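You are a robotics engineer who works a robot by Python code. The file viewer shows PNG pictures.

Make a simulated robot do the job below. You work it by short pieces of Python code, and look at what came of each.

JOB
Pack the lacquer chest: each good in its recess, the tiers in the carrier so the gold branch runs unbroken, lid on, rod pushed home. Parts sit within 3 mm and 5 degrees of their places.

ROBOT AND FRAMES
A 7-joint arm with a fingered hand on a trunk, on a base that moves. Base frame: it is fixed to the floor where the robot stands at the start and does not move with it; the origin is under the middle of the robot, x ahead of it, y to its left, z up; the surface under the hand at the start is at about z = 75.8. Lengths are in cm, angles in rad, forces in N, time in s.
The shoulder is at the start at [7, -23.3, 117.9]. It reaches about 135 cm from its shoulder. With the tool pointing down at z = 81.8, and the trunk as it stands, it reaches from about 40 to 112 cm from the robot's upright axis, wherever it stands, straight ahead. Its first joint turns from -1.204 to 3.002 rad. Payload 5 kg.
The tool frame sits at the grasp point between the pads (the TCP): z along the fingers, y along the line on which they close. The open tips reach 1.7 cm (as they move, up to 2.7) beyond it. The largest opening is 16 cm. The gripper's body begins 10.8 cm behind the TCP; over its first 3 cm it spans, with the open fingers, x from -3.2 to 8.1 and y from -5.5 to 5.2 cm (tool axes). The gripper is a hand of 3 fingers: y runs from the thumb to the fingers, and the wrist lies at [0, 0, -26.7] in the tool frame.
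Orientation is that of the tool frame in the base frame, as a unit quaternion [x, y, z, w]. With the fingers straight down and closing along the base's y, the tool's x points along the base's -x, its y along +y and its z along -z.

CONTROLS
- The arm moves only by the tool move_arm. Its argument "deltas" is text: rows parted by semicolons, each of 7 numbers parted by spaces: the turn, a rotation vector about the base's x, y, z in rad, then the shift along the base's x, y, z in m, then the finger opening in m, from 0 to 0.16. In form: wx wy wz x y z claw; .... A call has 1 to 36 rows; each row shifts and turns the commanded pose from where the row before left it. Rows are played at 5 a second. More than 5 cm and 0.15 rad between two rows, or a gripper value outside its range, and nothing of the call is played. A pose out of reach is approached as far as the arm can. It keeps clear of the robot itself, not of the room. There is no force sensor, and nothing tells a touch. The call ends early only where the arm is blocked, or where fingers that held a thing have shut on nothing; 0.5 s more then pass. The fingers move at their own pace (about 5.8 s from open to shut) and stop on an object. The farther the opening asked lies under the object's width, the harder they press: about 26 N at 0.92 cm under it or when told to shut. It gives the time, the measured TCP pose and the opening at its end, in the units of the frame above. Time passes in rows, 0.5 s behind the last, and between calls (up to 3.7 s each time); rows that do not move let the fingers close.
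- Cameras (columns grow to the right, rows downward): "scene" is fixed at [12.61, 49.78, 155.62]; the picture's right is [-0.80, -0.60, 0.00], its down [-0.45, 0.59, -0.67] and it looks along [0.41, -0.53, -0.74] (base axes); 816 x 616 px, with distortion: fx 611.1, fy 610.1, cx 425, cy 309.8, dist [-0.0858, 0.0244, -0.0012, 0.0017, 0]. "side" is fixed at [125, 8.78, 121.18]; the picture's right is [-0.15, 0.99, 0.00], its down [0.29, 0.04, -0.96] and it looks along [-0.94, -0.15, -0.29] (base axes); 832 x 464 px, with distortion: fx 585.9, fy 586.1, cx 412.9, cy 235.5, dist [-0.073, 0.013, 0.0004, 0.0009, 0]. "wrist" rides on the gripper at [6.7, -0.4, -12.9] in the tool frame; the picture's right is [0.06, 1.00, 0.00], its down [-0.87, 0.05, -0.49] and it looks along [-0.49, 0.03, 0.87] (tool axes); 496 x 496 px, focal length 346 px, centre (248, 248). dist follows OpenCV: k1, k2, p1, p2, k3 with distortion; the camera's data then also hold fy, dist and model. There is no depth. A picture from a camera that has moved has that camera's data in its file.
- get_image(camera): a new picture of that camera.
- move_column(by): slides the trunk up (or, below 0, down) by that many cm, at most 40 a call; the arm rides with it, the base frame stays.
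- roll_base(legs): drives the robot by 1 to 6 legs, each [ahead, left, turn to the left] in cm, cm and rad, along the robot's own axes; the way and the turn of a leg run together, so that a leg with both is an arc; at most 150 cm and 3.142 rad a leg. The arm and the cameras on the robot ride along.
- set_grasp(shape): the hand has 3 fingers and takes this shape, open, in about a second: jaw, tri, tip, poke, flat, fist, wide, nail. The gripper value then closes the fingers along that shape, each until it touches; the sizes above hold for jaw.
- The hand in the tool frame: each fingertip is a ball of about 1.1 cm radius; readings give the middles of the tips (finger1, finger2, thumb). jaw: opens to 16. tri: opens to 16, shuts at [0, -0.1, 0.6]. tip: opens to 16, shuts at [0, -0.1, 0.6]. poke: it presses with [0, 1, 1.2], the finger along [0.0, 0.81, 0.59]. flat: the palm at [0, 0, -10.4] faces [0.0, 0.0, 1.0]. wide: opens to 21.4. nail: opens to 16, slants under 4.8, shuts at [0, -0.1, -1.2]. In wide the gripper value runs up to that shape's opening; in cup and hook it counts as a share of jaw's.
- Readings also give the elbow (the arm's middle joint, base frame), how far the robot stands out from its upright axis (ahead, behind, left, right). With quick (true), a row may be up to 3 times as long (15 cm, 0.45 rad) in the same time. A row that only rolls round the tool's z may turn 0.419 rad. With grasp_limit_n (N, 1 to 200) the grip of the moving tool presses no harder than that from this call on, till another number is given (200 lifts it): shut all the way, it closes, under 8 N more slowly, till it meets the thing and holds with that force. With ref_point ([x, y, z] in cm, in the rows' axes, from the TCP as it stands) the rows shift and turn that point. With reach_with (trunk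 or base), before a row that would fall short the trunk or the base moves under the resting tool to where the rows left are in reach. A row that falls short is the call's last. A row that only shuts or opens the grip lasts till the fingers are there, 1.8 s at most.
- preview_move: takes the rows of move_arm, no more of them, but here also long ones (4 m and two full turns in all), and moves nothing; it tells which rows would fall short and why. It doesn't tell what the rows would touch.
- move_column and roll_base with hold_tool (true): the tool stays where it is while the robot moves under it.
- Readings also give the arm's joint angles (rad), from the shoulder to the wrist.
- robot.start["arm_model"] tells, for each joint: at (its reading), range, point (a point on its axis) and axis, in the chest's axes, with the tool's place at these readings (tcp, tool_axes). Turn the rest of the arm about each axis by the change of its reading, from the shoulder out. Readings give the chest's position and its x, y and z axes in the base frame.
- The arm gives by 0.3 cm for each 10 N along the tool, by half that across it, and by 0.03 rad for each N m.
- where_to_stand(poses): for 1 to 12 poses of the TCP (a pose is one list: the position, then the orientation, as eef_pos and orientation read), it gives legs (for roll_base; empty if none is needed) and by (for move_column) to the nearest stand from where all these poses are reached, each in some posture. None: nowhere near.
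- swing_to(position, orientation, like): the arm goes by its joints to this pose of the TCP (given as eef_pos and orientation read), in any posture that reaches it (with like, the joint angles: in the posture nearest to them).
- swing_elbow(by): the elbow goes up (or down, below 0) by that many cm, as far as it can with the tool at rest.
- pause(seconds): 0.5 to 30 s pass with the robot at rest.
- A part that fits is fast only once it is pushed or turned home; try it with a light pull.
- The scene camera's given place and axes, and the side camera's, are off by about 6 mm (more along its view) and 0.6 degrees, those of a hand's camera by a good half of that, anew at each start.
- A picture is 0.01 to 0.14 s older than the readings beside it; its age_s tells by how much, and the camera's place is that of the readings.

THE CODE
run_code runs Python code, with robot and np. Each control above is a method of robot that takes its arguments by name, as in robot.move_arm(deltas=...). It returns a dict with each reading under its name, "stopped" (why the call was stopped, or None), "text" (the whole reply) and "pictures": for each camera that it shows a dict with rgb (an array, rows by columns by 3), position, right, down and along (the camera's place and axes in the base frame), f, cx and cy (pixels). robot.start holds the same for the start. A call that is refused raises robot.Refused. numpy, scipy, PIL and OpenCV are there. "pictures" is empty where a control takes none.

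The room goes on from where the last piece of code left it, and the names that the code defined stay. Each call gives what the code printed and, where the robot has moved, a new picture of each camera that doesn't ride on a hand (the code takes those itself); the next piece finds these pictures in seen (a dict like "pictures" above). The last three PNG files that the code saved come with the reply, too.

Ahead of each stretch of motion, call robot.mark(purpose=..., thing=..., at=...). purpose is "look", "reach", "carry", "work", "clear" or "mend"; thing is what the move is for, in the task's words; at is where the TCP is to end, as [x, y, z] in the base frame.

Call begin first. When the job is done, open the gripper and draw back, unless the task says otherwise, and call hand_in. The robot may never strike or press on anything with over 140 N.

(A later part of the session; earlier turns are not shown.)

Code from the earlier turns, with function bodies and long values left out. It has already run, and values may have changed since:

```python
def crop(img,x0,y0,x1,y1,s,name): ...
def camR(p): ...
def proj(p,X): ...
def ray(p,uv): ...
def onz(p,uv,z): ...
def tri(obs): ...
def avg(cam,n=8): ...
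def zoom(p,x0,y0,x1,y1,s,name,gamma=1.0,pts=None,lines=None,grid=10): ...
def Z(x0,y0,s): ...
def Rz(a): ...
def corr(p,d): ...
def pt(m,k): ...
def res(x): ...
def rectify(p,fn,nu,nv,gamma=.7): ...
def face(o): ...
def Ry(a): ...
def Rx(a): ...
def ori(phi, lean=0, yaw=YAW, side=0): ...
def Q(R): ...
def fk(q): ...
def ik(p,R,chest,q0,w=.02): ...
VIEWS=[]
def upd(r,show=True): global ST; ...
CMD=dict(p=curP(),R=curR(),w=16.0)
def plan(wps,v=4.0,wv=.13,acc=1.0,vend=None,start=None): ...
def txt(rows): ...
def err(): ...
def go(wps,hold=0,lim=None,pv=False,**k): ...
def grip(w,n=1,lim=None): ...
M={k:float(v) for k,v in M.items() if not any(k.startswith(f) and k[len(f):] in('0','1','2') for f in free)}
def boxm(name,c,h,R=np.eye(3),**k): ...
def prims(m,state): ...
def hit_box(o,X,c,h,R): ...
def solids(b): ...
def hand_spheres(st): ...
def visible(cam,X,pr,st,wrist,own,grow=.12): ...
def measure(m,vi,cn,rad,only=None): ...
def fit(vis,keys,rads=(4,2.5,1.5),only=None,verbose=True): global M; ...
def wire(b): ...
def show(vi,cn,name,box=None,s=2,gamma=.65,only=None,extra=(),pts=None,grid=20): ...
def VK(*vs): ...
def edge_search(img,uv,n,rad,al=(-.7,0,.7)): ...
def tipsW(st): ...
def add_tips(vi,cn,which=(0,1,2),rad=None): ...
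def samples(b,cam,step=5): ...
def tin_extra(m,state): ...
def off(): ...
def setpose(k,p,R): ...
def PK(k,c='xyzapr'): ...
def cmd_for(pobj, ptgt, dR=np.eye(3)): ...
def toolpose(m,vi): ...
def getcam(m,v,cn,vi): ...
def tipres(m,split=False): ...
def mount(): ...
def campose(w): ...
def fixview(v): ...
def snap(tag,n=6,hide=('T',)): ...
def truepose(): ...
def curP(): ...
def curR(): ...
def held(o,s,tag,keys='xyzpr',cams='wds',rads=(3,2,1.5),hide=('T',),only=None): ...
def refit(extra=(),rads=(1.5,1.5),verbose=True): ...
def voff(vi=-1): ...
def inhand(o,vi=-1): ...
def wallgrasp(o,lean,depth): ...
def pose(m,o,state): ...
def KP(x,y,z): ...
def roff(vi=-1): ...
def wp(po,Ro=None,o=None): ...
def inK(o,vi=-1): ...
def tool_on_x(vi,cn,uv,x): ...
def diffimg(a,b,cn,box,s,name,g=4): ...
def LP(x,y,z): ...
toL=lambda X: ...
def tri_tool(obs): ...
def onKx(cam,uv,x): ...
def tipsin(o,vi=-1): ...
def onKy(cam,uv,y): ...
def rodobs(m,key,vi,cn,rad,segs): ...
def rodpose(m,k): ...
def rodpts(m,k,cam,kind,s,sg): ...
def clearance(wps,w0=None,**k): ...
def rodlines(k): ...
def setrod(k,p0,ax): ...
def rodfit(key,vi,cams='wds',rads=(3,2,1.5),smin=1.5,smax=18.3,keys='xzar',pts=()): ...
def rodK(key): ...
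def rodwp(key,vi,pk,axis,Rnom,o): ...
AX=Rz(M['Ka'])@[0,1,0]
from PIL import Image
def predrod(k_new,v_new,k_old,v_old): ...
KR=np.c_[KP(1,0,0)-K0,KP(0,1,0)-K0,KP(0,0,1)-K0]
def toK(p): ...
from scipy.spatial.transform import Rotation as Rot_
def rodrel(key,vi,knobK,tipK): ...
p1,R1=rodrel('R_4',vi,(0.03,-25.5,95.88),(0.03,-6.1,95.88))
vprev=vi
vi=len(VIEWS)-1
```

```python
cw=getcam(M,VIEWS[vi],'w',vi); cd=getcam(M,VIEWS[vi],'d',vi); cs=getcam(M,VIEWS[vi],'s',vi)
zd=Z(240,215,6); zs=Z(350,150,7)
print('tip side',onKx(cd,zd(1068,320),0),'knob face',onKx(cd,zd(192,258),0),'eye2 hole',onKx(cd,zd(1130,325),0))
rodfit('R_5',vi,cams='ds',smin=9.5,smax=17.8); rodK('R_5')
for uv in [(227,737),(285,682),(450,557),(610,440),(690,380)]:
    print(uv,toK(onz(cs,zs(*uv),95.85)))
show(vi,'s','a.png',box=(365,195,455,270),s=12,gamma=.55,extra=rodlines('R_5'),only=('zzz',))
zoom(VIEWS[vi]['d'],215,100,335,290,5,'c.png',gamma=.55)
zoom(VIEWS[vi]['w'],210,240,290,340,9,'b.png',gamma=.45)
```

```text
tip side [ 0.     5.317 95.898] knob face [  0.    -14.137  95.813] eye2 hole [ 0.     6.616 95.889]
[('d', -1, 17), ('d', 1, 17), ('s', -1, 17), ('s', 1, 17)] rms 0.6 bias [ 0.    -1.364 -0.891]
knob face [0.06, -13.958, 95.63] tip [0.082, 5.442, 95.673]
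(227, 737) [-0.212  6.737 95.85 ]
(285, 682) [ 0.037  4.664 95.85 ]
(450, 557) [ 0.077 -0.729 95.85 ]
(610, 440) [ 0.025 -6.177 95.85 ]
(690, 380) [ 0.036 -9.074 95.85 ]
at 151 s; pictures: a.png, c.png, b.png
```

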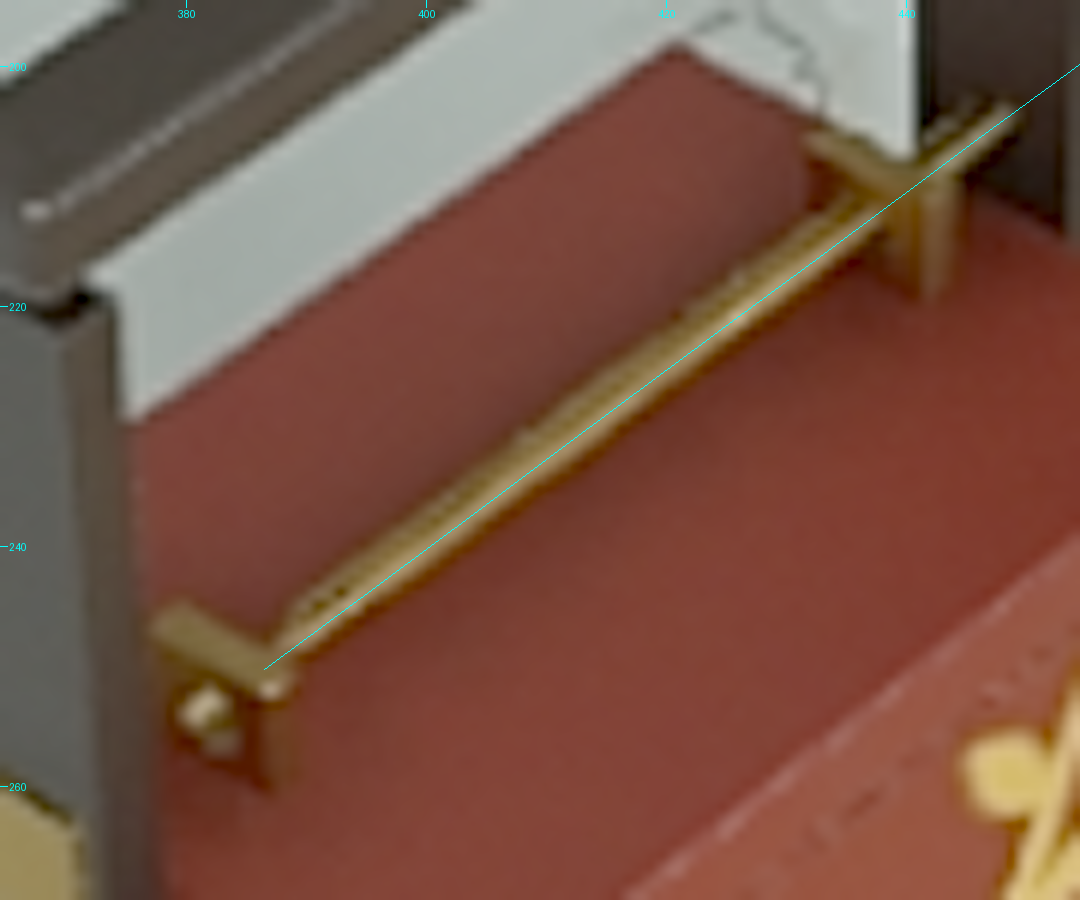

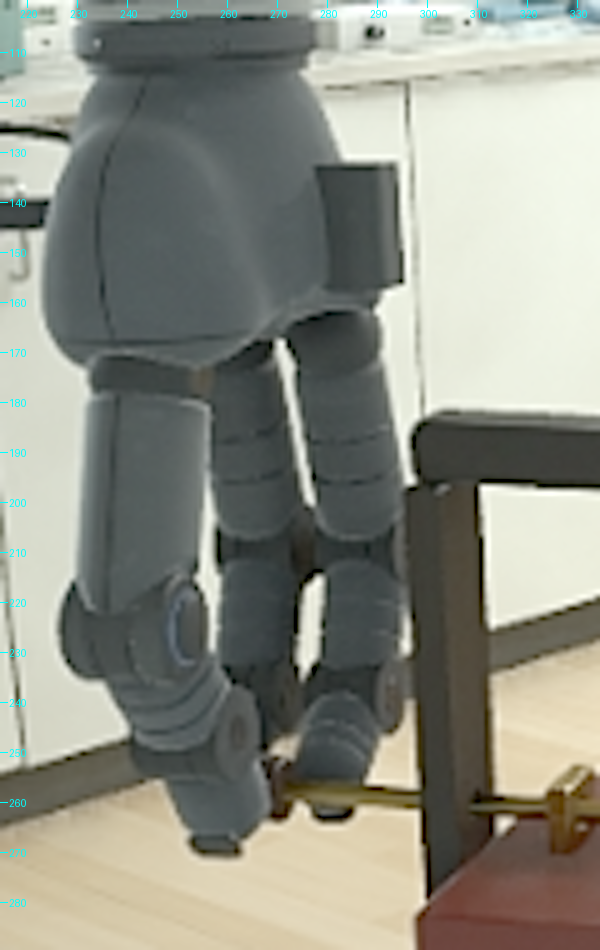

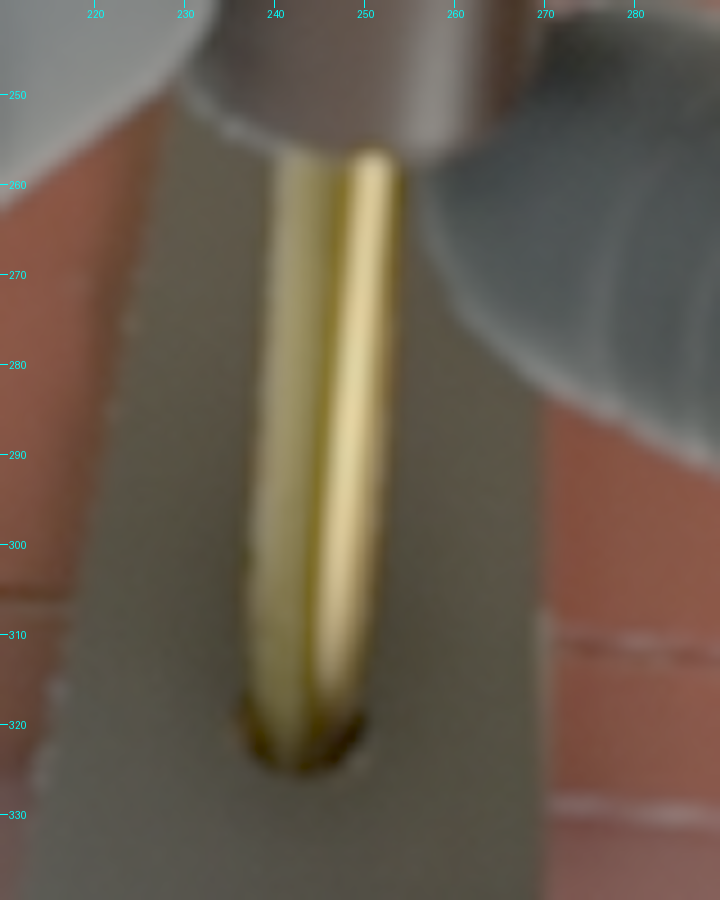

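```python
R1=Rz(0.005)@CMD['R']
p1=CMD['p']+np.array([0.0,0,0.02])
r=go([(p1+AX*0.5,R1),(p1+AX*1.95,R1)],v=.45,acc=.25,vend=.25)
vprev=vi
v=snap('rod_in3'); vi=len(VIEWS)-1
fit([(vi,'w')],VK(vi),rads=(3,2,1.5))
print('TCP K',toK(toolpose(M,vi)[0]),'cmd K',toK(CMD['p']))
zoom(VIEWS[vi]['w'],170,160,330,340,5,'w.png',gamma=.5)
zoom(VIEWS[vi]['d'],240,215,470,305,6,'c.png',gamma=.55)
zoom(VIEWS[vi]['s'],350,150,510,280,7,'a.png',gamma=.55)
```

```text
stopped None | t 152.3 pos [56.96, -19.32, 96.41] q [-0.69, 0.724, -0.009, 0.029] w 1.19 tips [[1.5, 1.5, 0.54], [-1.51, 1.55, 0.61], [-0.04, -1.68, 0.5]] 
  J [1.927, 0.627, -2.098, 1.855, -1.148, 0.143, -0.325] elbow [32.27, -53.12, 147.64] chest [-19.34, -0.53, 132.77]
  meas-cmd [ 0.169 -0.218  0.162] rot mrad [-1.718 -1.005  1.923]
view 54 true-cmd [ 0.169 -0.218  0.162] [-1.718 -1.005  1.923]
[(54, 'w', 106, 0.39)]

TCP K [  0.154 -13.201  96.502] cmd K [  0.207 -13.105  96.293]
at 152 s; pictures: scene, side, w.png, c.png, a.png
```

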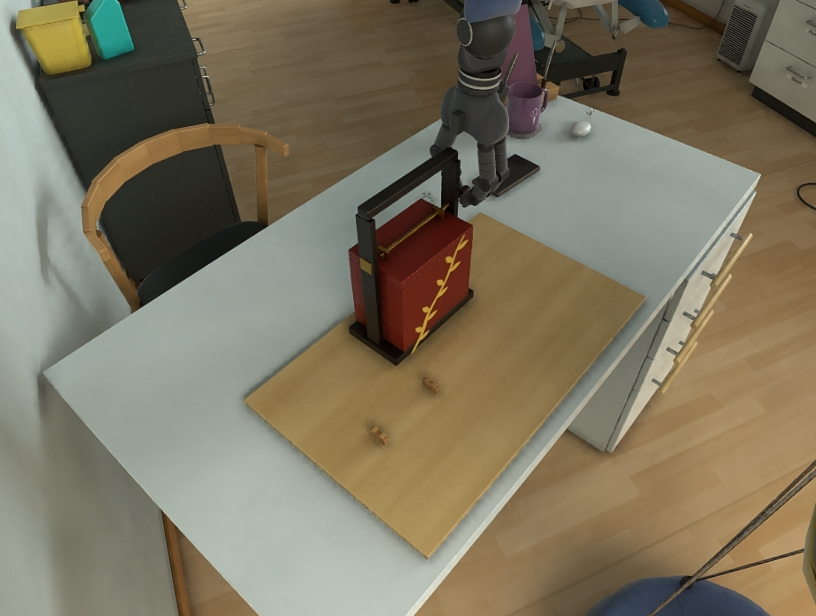

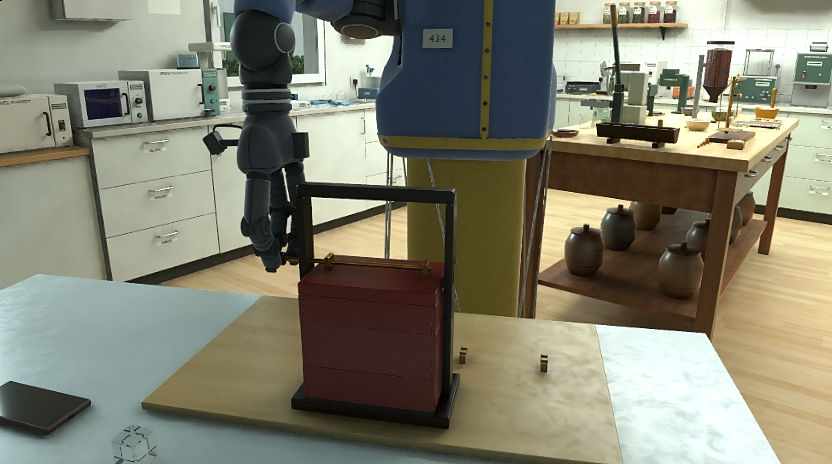

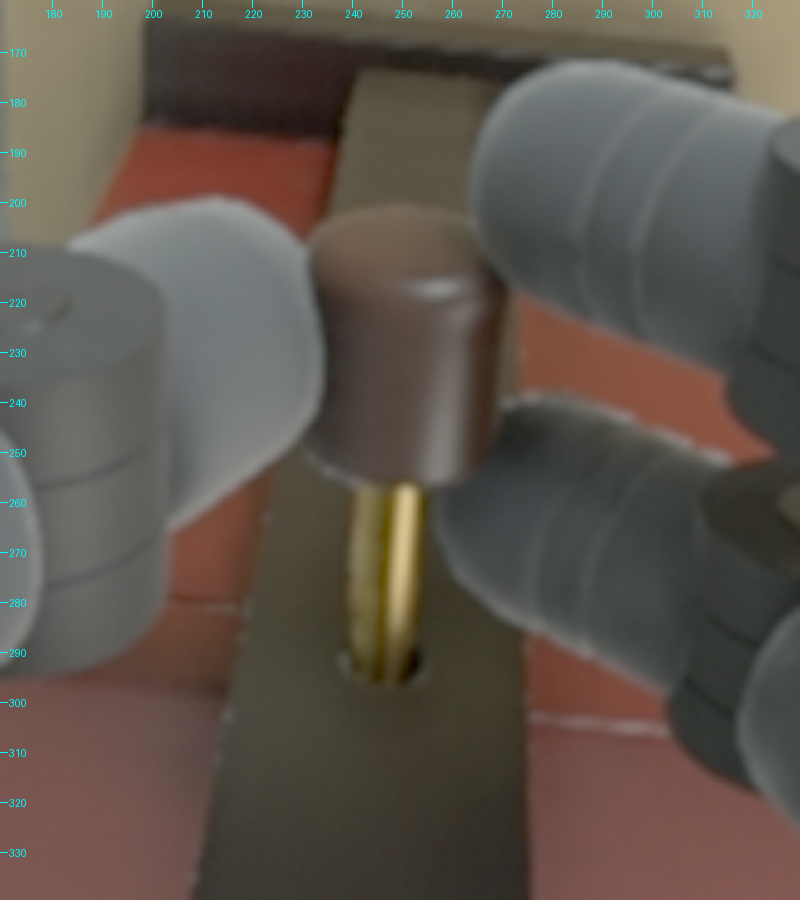

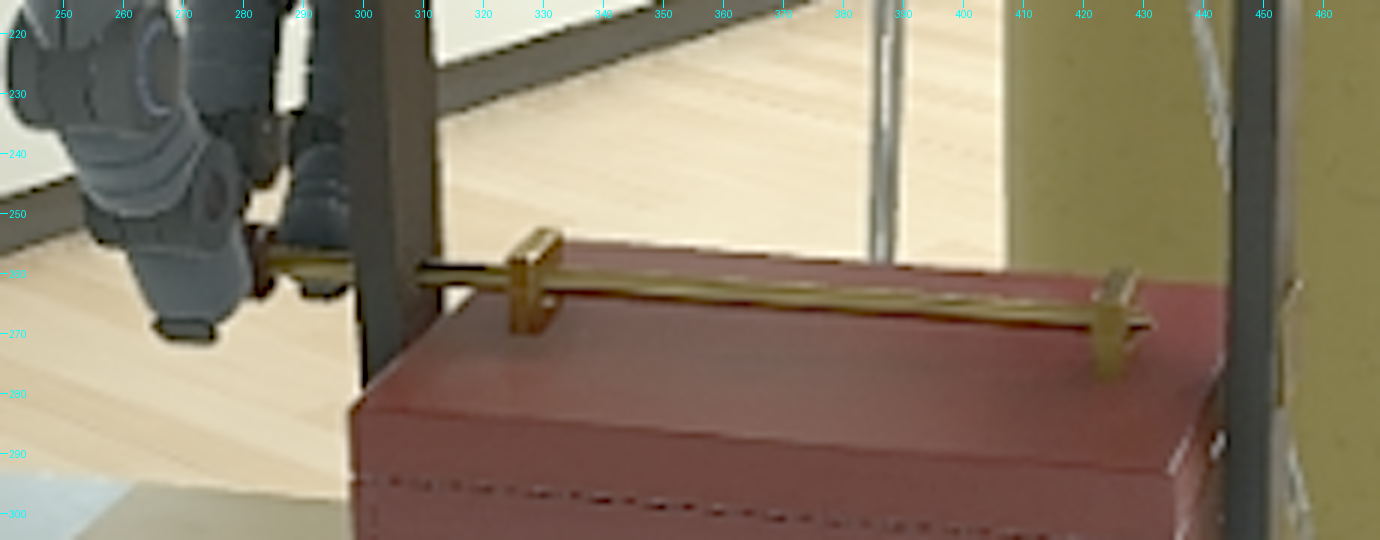

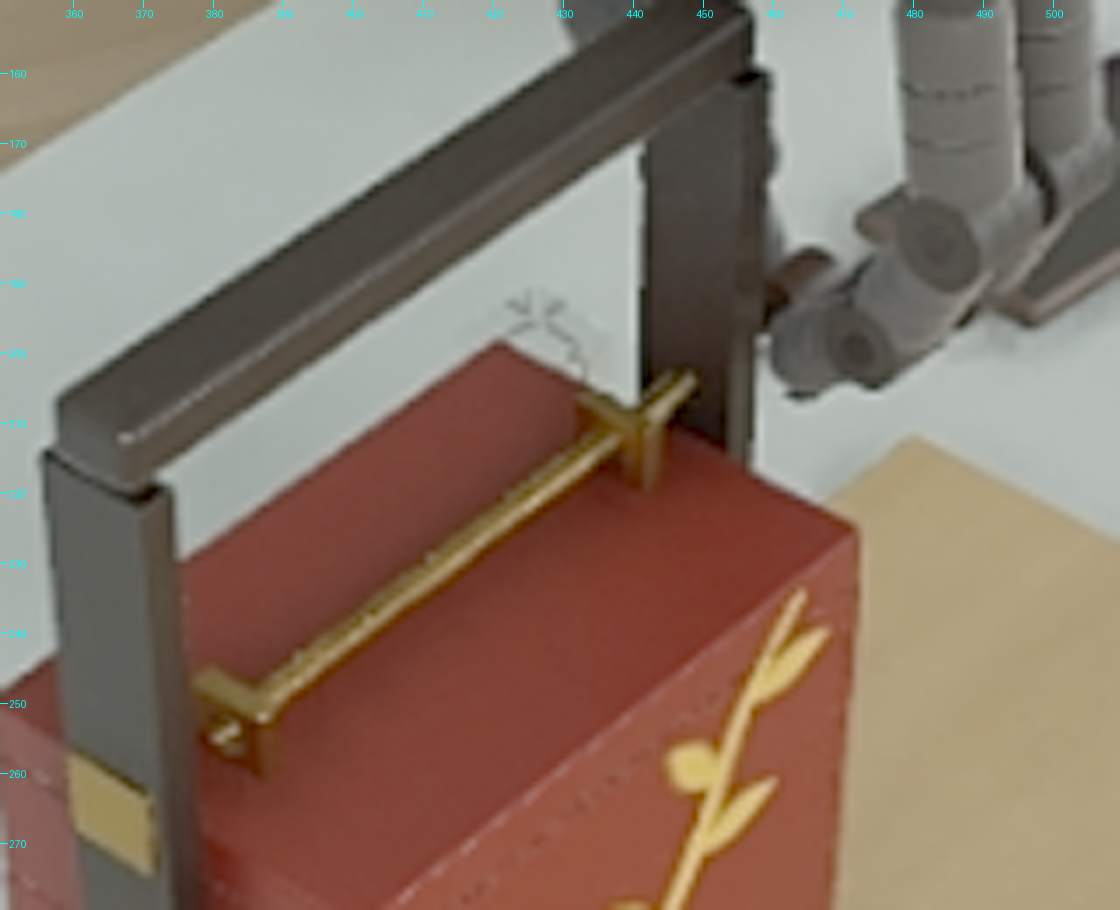

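```python
Rk=CMD['R']
th=np.array([0,-2.62,0.46])
off=toolpose(M,vi)[0]-CMD['p']; print(off)
def thumbat(x,y,z): return KP(x,y,z)-Rk@th-off
pB=thumbat(0,-15.8,95.8); pH=thumbat(0,-12.87,95.8)
print(toK(pB),toK(pH))
robot.mark(purpose='work',thing='push the rod home by its knob',at=[float(x) for x in pH])
r=grip(3.0,3,20)
print(r.keys() if isinstance(r,dict) else r)
```

```text
[-0.058 -0.092  0.209]
[ -2.587 -15.739  95.913] [ -2.587 -12.809  95.913]
stopped None | t 153.9 pos [56.81, -19.24, 96.53] q [-0.69, 0.723, -0.008, 0.03] w 3.01 tips [[1.51, 2.63, 0.53], [-1.54, 2.53, 0.65], [-0.04, -2.72, 0.54]] 
  J [1.925, 0.627, -2.098, 1.855, -1.147, 0.141, -0.323] elbow [32.29, -53.6, 147.35] chest [-19.35, -0.53, 132.77]
  meas-cmd [ 0.122 -0.174  0.127] rot mrad [ 1.673 -2.103  2.082]
dict_keys(['stopped', 'text', 'clock', 'eef_pos', 'orientation', 'width', 'shape', 'fingertips', 'joint angles', 'elbow', "joints allow a turn about the tool's z of", 'trunk travel left (down, up)', 'robot x, y, heading', 'stands out', 'chest position', 'chest axes', 'pictures'])
at 154 s; pictures: scene, side
```

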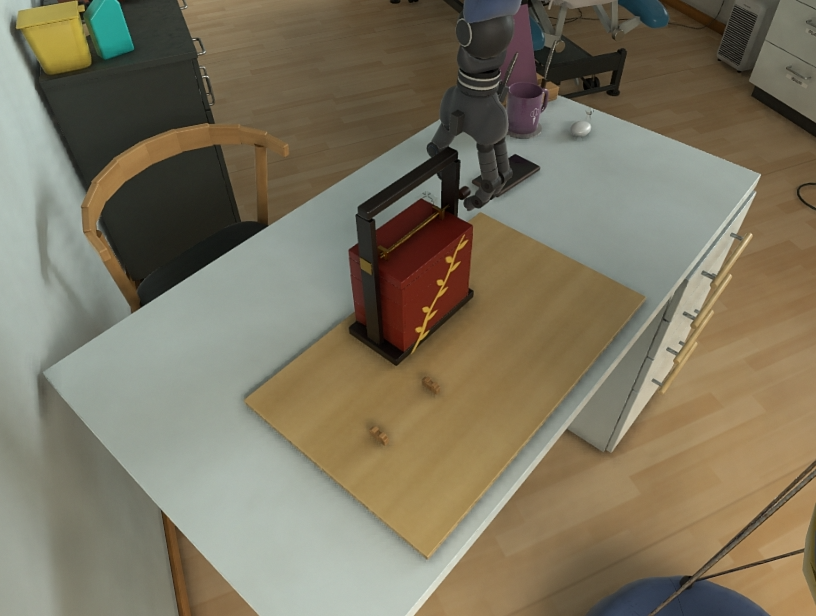

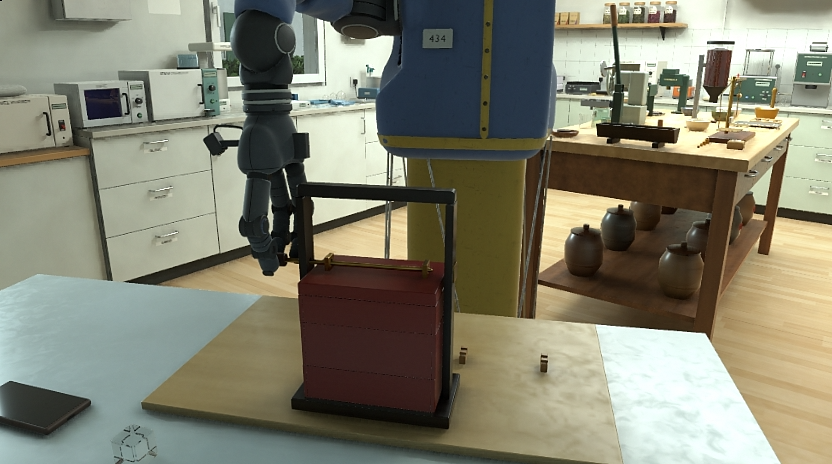

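```python
th=np.array([-0.03,-2.72,0.52])
Wq=[(thumbat(2.7,-15.0,96.0),None),(thumbat(1.5,-16.0,95.8),None),(thumbat(0.15,-15.9,95.75),None),(thumbat(0,-15.3,95.75),None),(thumbat(0,-14.2,95.75),None)]
r=go(Wq,v=.8,acc=.25,vend=.25)
v=snap('rod_push1'); vi=len(VIEWS)-1
fit([(vi,'w')],VK(vi),rads=(3,2,1.5))
p,R,_=toolpose(M,vi)
print('TCP K',toK(p),'thumb',toK(p+R@th),'cmd K',toK(CMD['p']))
zoom(VIEWS[vi]['w'],100,160,300,340,5,'w.png',gamma=.5)
zoom(VIEWS[vi]['d'],240,215,470,305,6,'c.png',gamma=.55)
zoom(VIEWS[vi]['s'],350,130,530,280,6,'a.png',gamma=.55)
```

```text
stopped None | t 156.9 pos [53.85, -20.15, 96.09] q [-0.69, 0.723, -0.008, 0.03] w 3.01 tips [[1.51, 2.63, 0.53], [-1.54, 2.53, 0.65], [-0.04, -2.72, 0.54]] 
  J [1.93, 0.663, -2.101, 1.932, -1.148, 0.11, -0.291] elbow [31.0, -55.04, 147.29] chest [-19.31, -0.54, 132.75]
  meas-cmd [-0.037 -0.051  0.03 ] rot mrad [ 1.407 -0.564  2.467]
view 55 true-cmd [-0.037 -0.051  0.03 ] [ 1.407 -0.564  2.467]
[(55, 'w', 126, 0.24)]

TCP K [ -2.824 -14.102  96.048] thumb [ -0.081 -14.033  95.67 ] cmd K [ -2.69  -14.171  95.917]
at 157 s; pictures: scene, side, w.png, c.png, a.png
```

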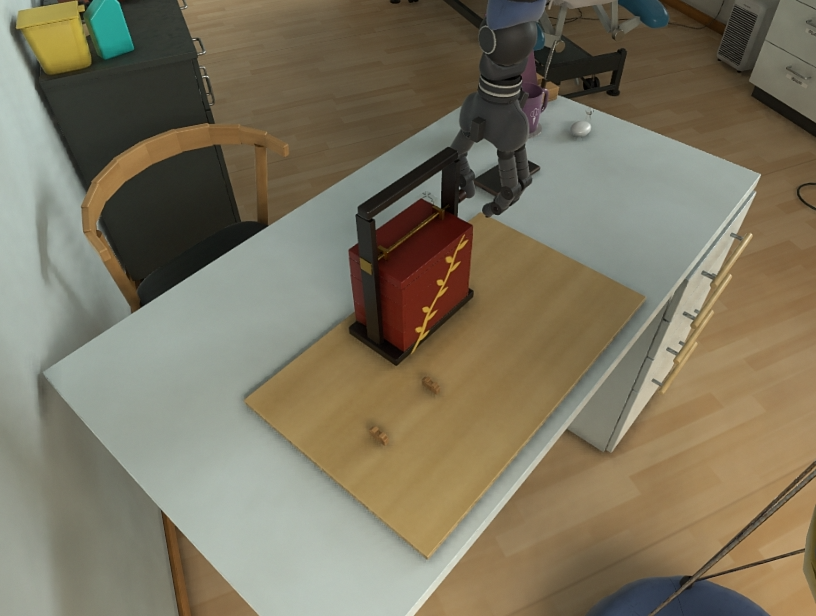

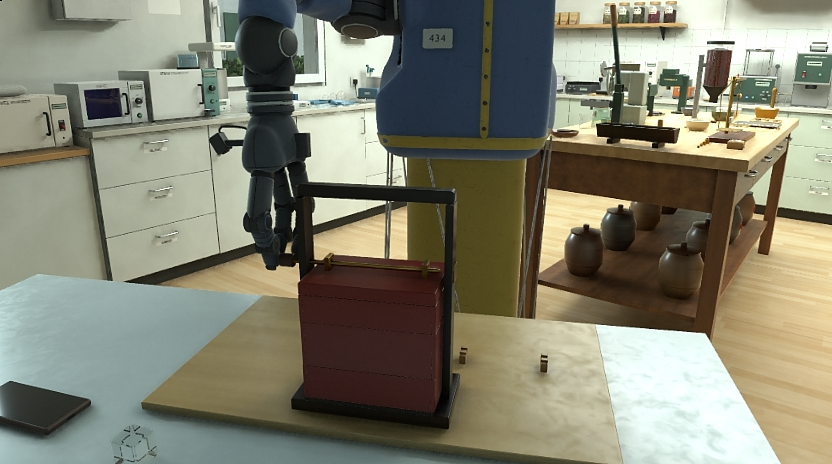

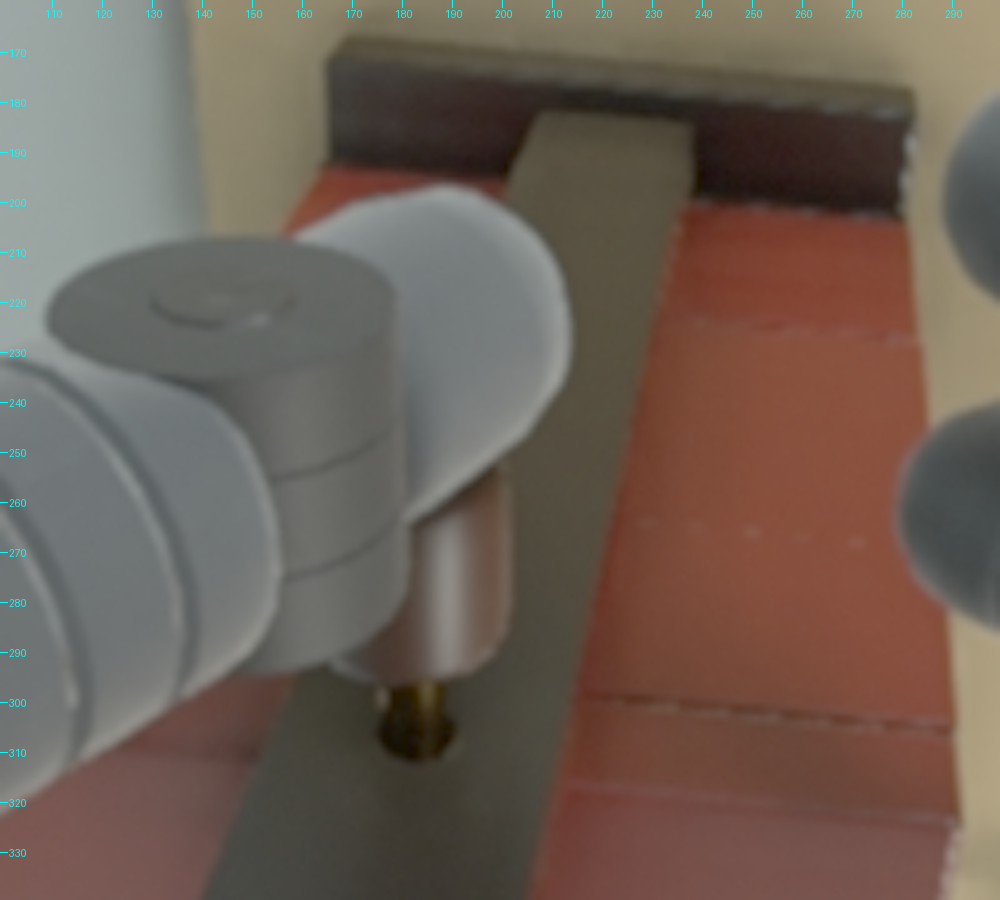

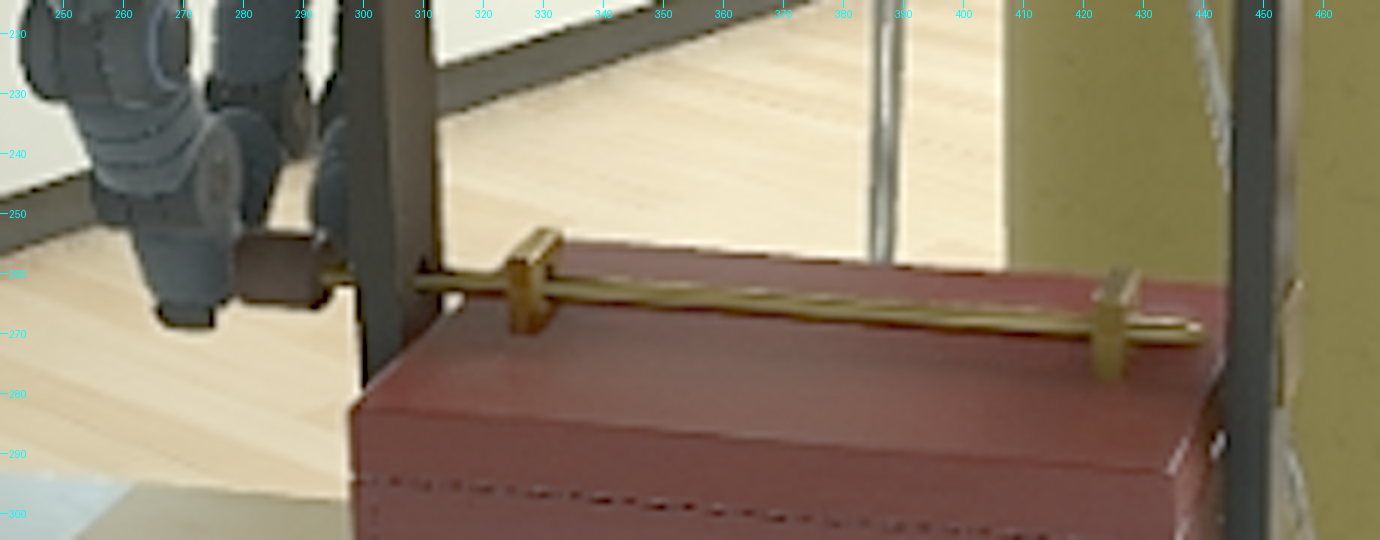

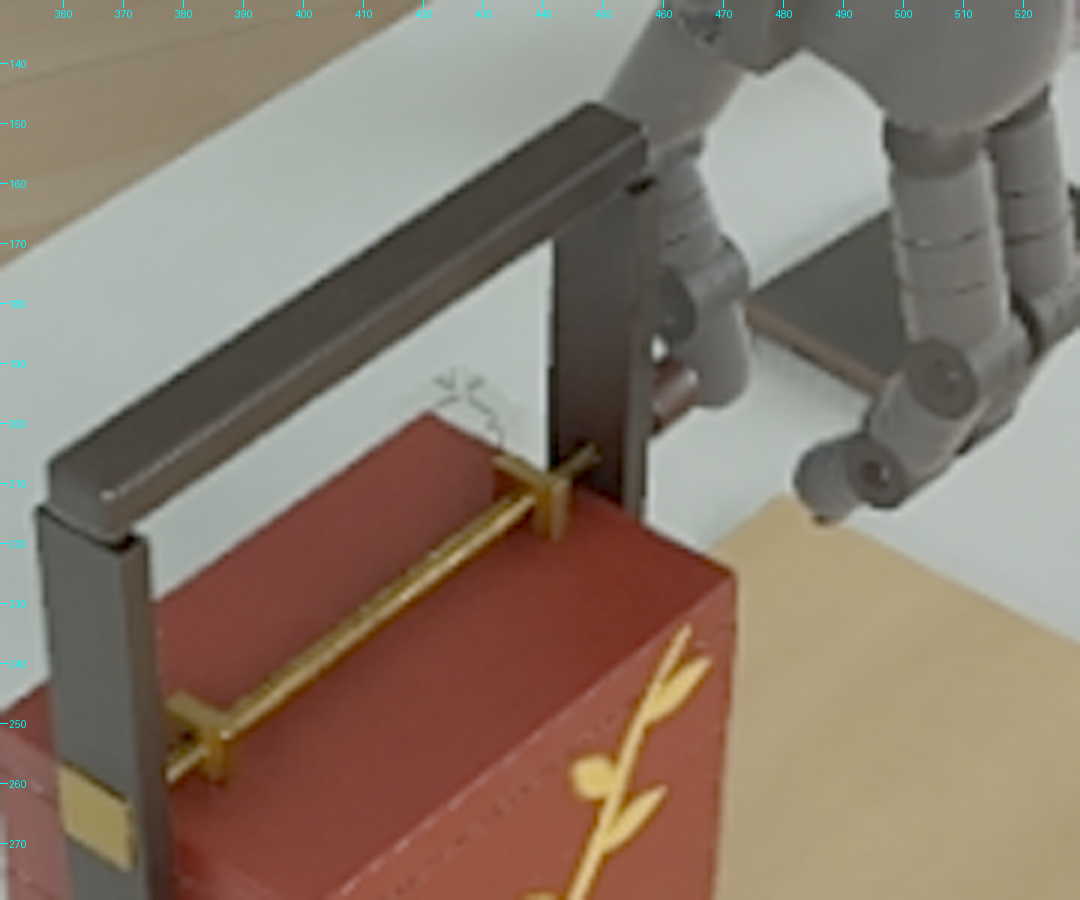

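```python
cw=getcam(M,VIEWS[vi],'w',vi); cd=getcam(M,VIEWS[vi],'d',vi); cs=getcam(M,VIEWS[vi],'s',vi)
zd=Z(240,215,6); zw=Z(100,160,5)
print('tip side',onKx(cd,zd(1210,333),0),'knob face',onKx(cd,zd(326,272),0),'knob end',onKx(cd,zd(240,267),0))
print('knob top front edge',toK(onz(cw,zw(420,684),95.72+0.875)))
print('hole',onKy(cw,zw(417,735),-9.77),onKy(cw,zw(379,735),-9.77),onKy(cw,zw(456,735),-9.77))
zoom(VIEWS[vi]['d'],260,240,320,280,18,'c.png',gamma=.5)
zoom(VIEWS[vi]['d'],410,250,470,290,18,'b.png',gamma=.5)
```

```text
tip side [ 0.     8.28  95.844] knob face [  0.    -11.016  95.726] knob end [  0.    -13.018  95.69 ]
knob top front edge [ -0.178 -10.986  96.595]
hole [ 0.023 -9.77  95.896] [ 0.381 -9.77  95.947] [-0.348 -9.77  95.844]
at 157 s; pictures: c.png, b.png
```

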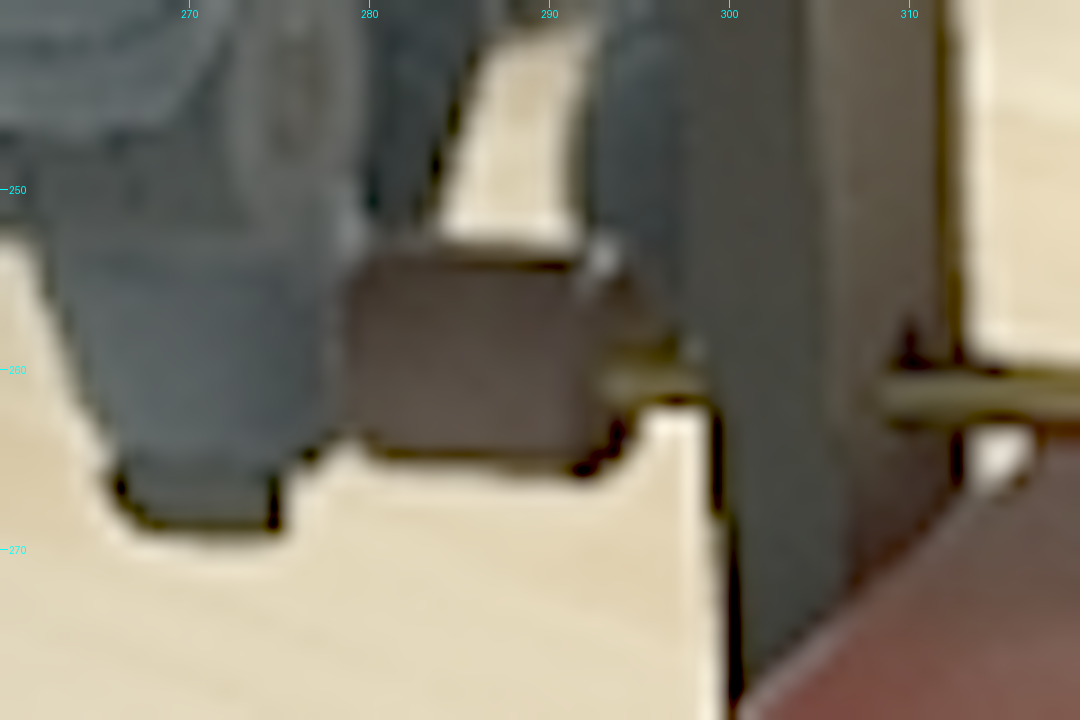

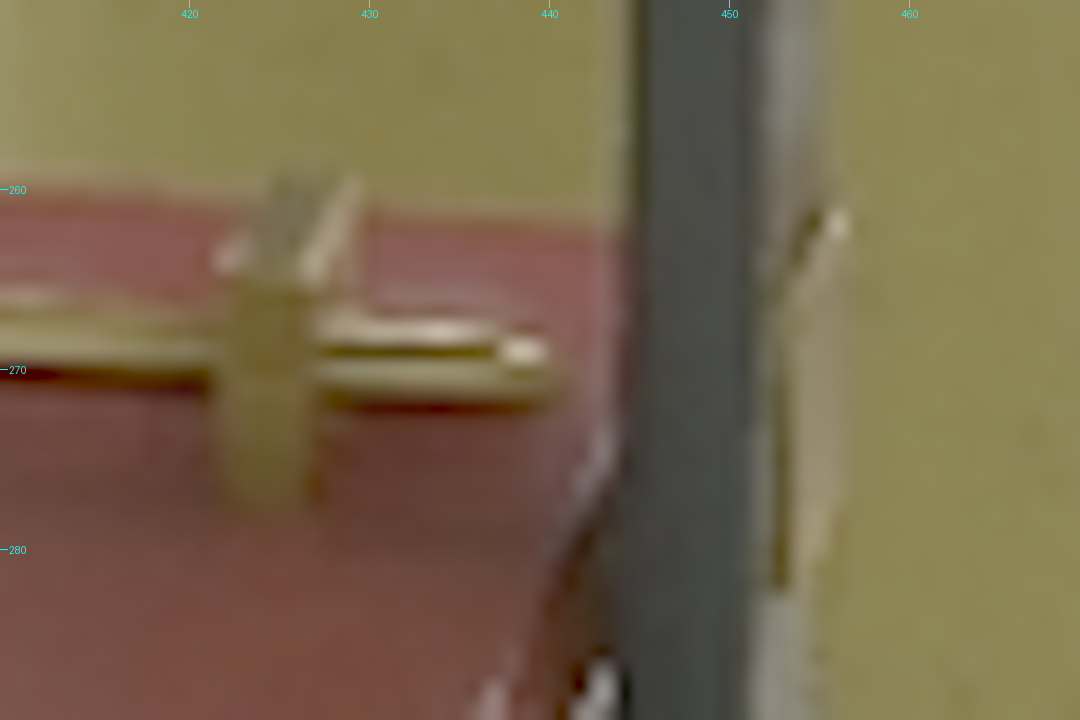

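```python
pp=CMD['p'].copy()
r=go([(pp+AX*1.30+np.array([0,0,0.05]),None)],v=.25,acc=.15,vend=.12)
v=snap('rod_home'); vi=len(VIEWS)-1
fit([(vi,'w')],VK(vi),rads=(3,2,1.5))
p,R,_=toolpose(M,vi)
print('TCP K',toK(p),'thumb',toK(p+R@th),'cmd K',toK(CMD['p']))
zoom(VIEWS[vi]['w'],100,160,300,340,5,'w.png',gamma=.5)
zoom(VIEWS[vi]['d'],240,215,470,305,6,'c.png',gamma=.55)
diffimg(vi-1,vi,'d',(240,160,480,440),4,'a.png',3)
```

```text
stopped None | t 158.6 pos [53.92, -18.94, 96.28] q [-0.69, 0.723, -0.008, 0.03] w 3.02 tips [[1.51, 2.63, 0.53], [-1.54, 2.53, 0.65], [-0.04, -2.72, 0.54]] 
  J [1.925, 0.646, -2.091, 1.929, -1.15, 0.112, -0.274] elbow [31.72, -54.27, 147.64] chest [-19.3, -0.54, 132.75]
  meas-cmd [-0.081 -0.112  0.204] rot mrad [ 1.962 -0.611  0.941]
view 56 true-cmd [-0.081 -0.112  0.204] [ 1.962 -0.611  0.941]
[(56, 'w', 133, 0.32)]

TCP K [ -2.81  -12.874  96.196] thumb [ -0.067 -12.809  95.818] cmd K [ -2.69  -12.871  95.967]
at 159 s; pictures: scene, side, w.png, c.png, a.png
```

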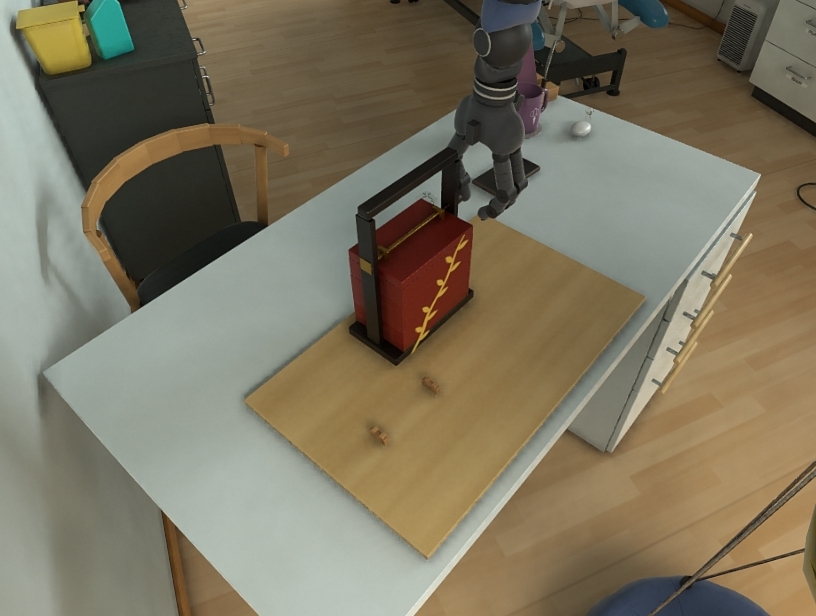

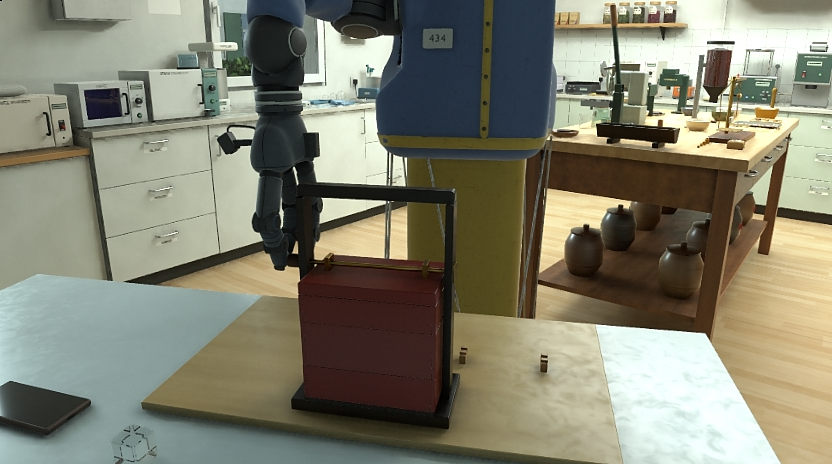

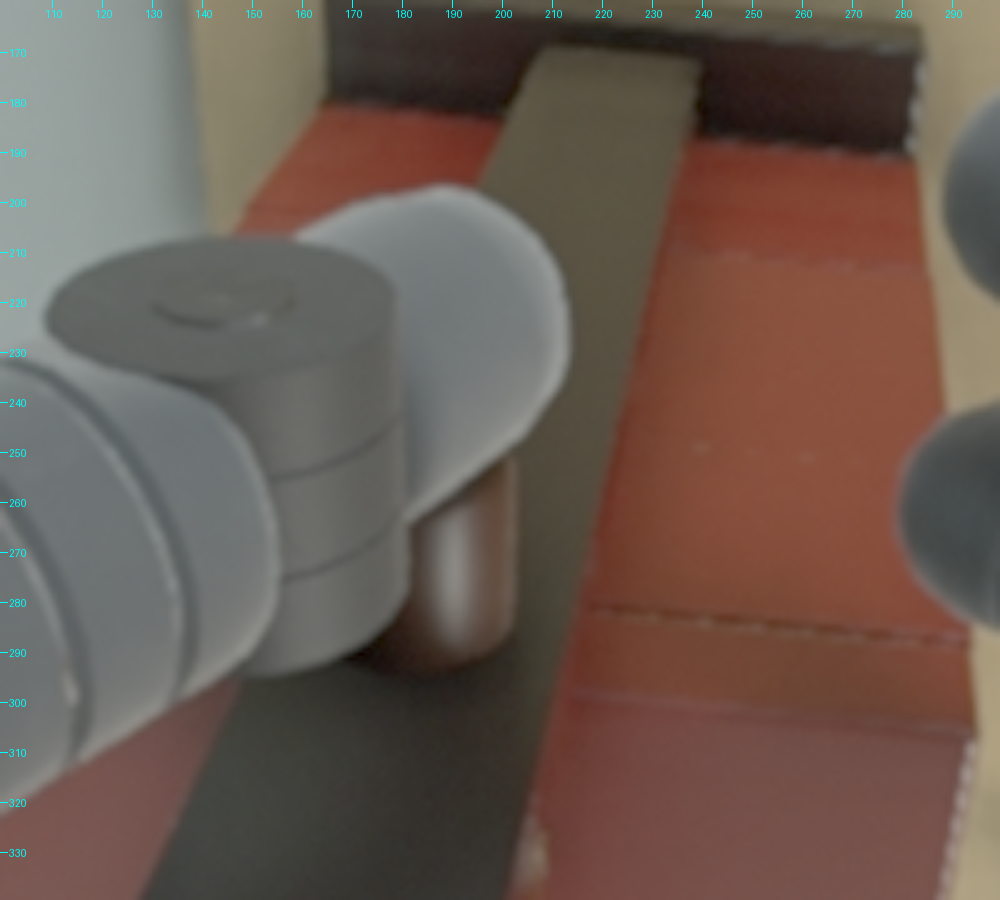

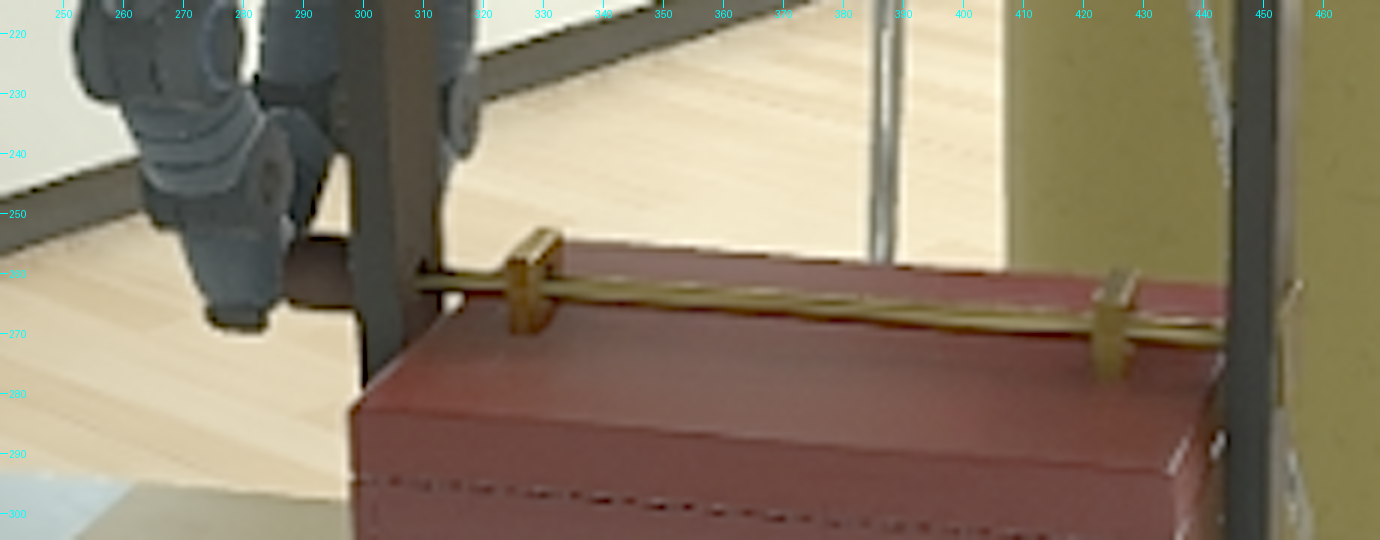

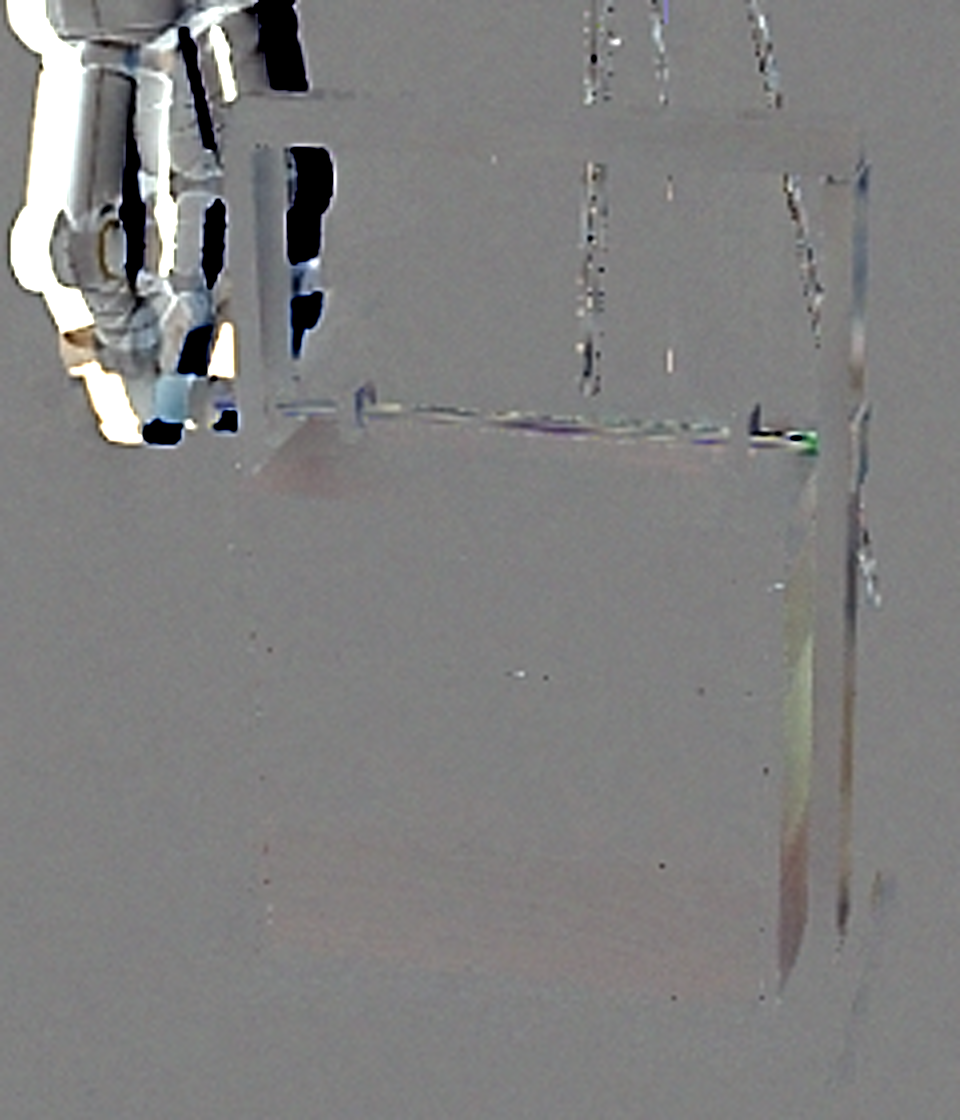

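```python
cw=getcam(M,VIEWS[vi],'w',vi); cd=getcam(M,VIEWS[vi],'d',vi)
print('knob top front edge',toK(onz(cw,zw(425,674),95.72+0.875)))
zoom(VIEWS[vi]['d'],260,240,320,280,18,'c.png',gamma=.5)
zoom(VIEWS[vi]['w'],150,240,220,320,12,'b.png',gamma=.4)
```

```text
knob top front edge [-0.176 -9.765 96.595]
at 159 s; pictures: c.png, b.png
```

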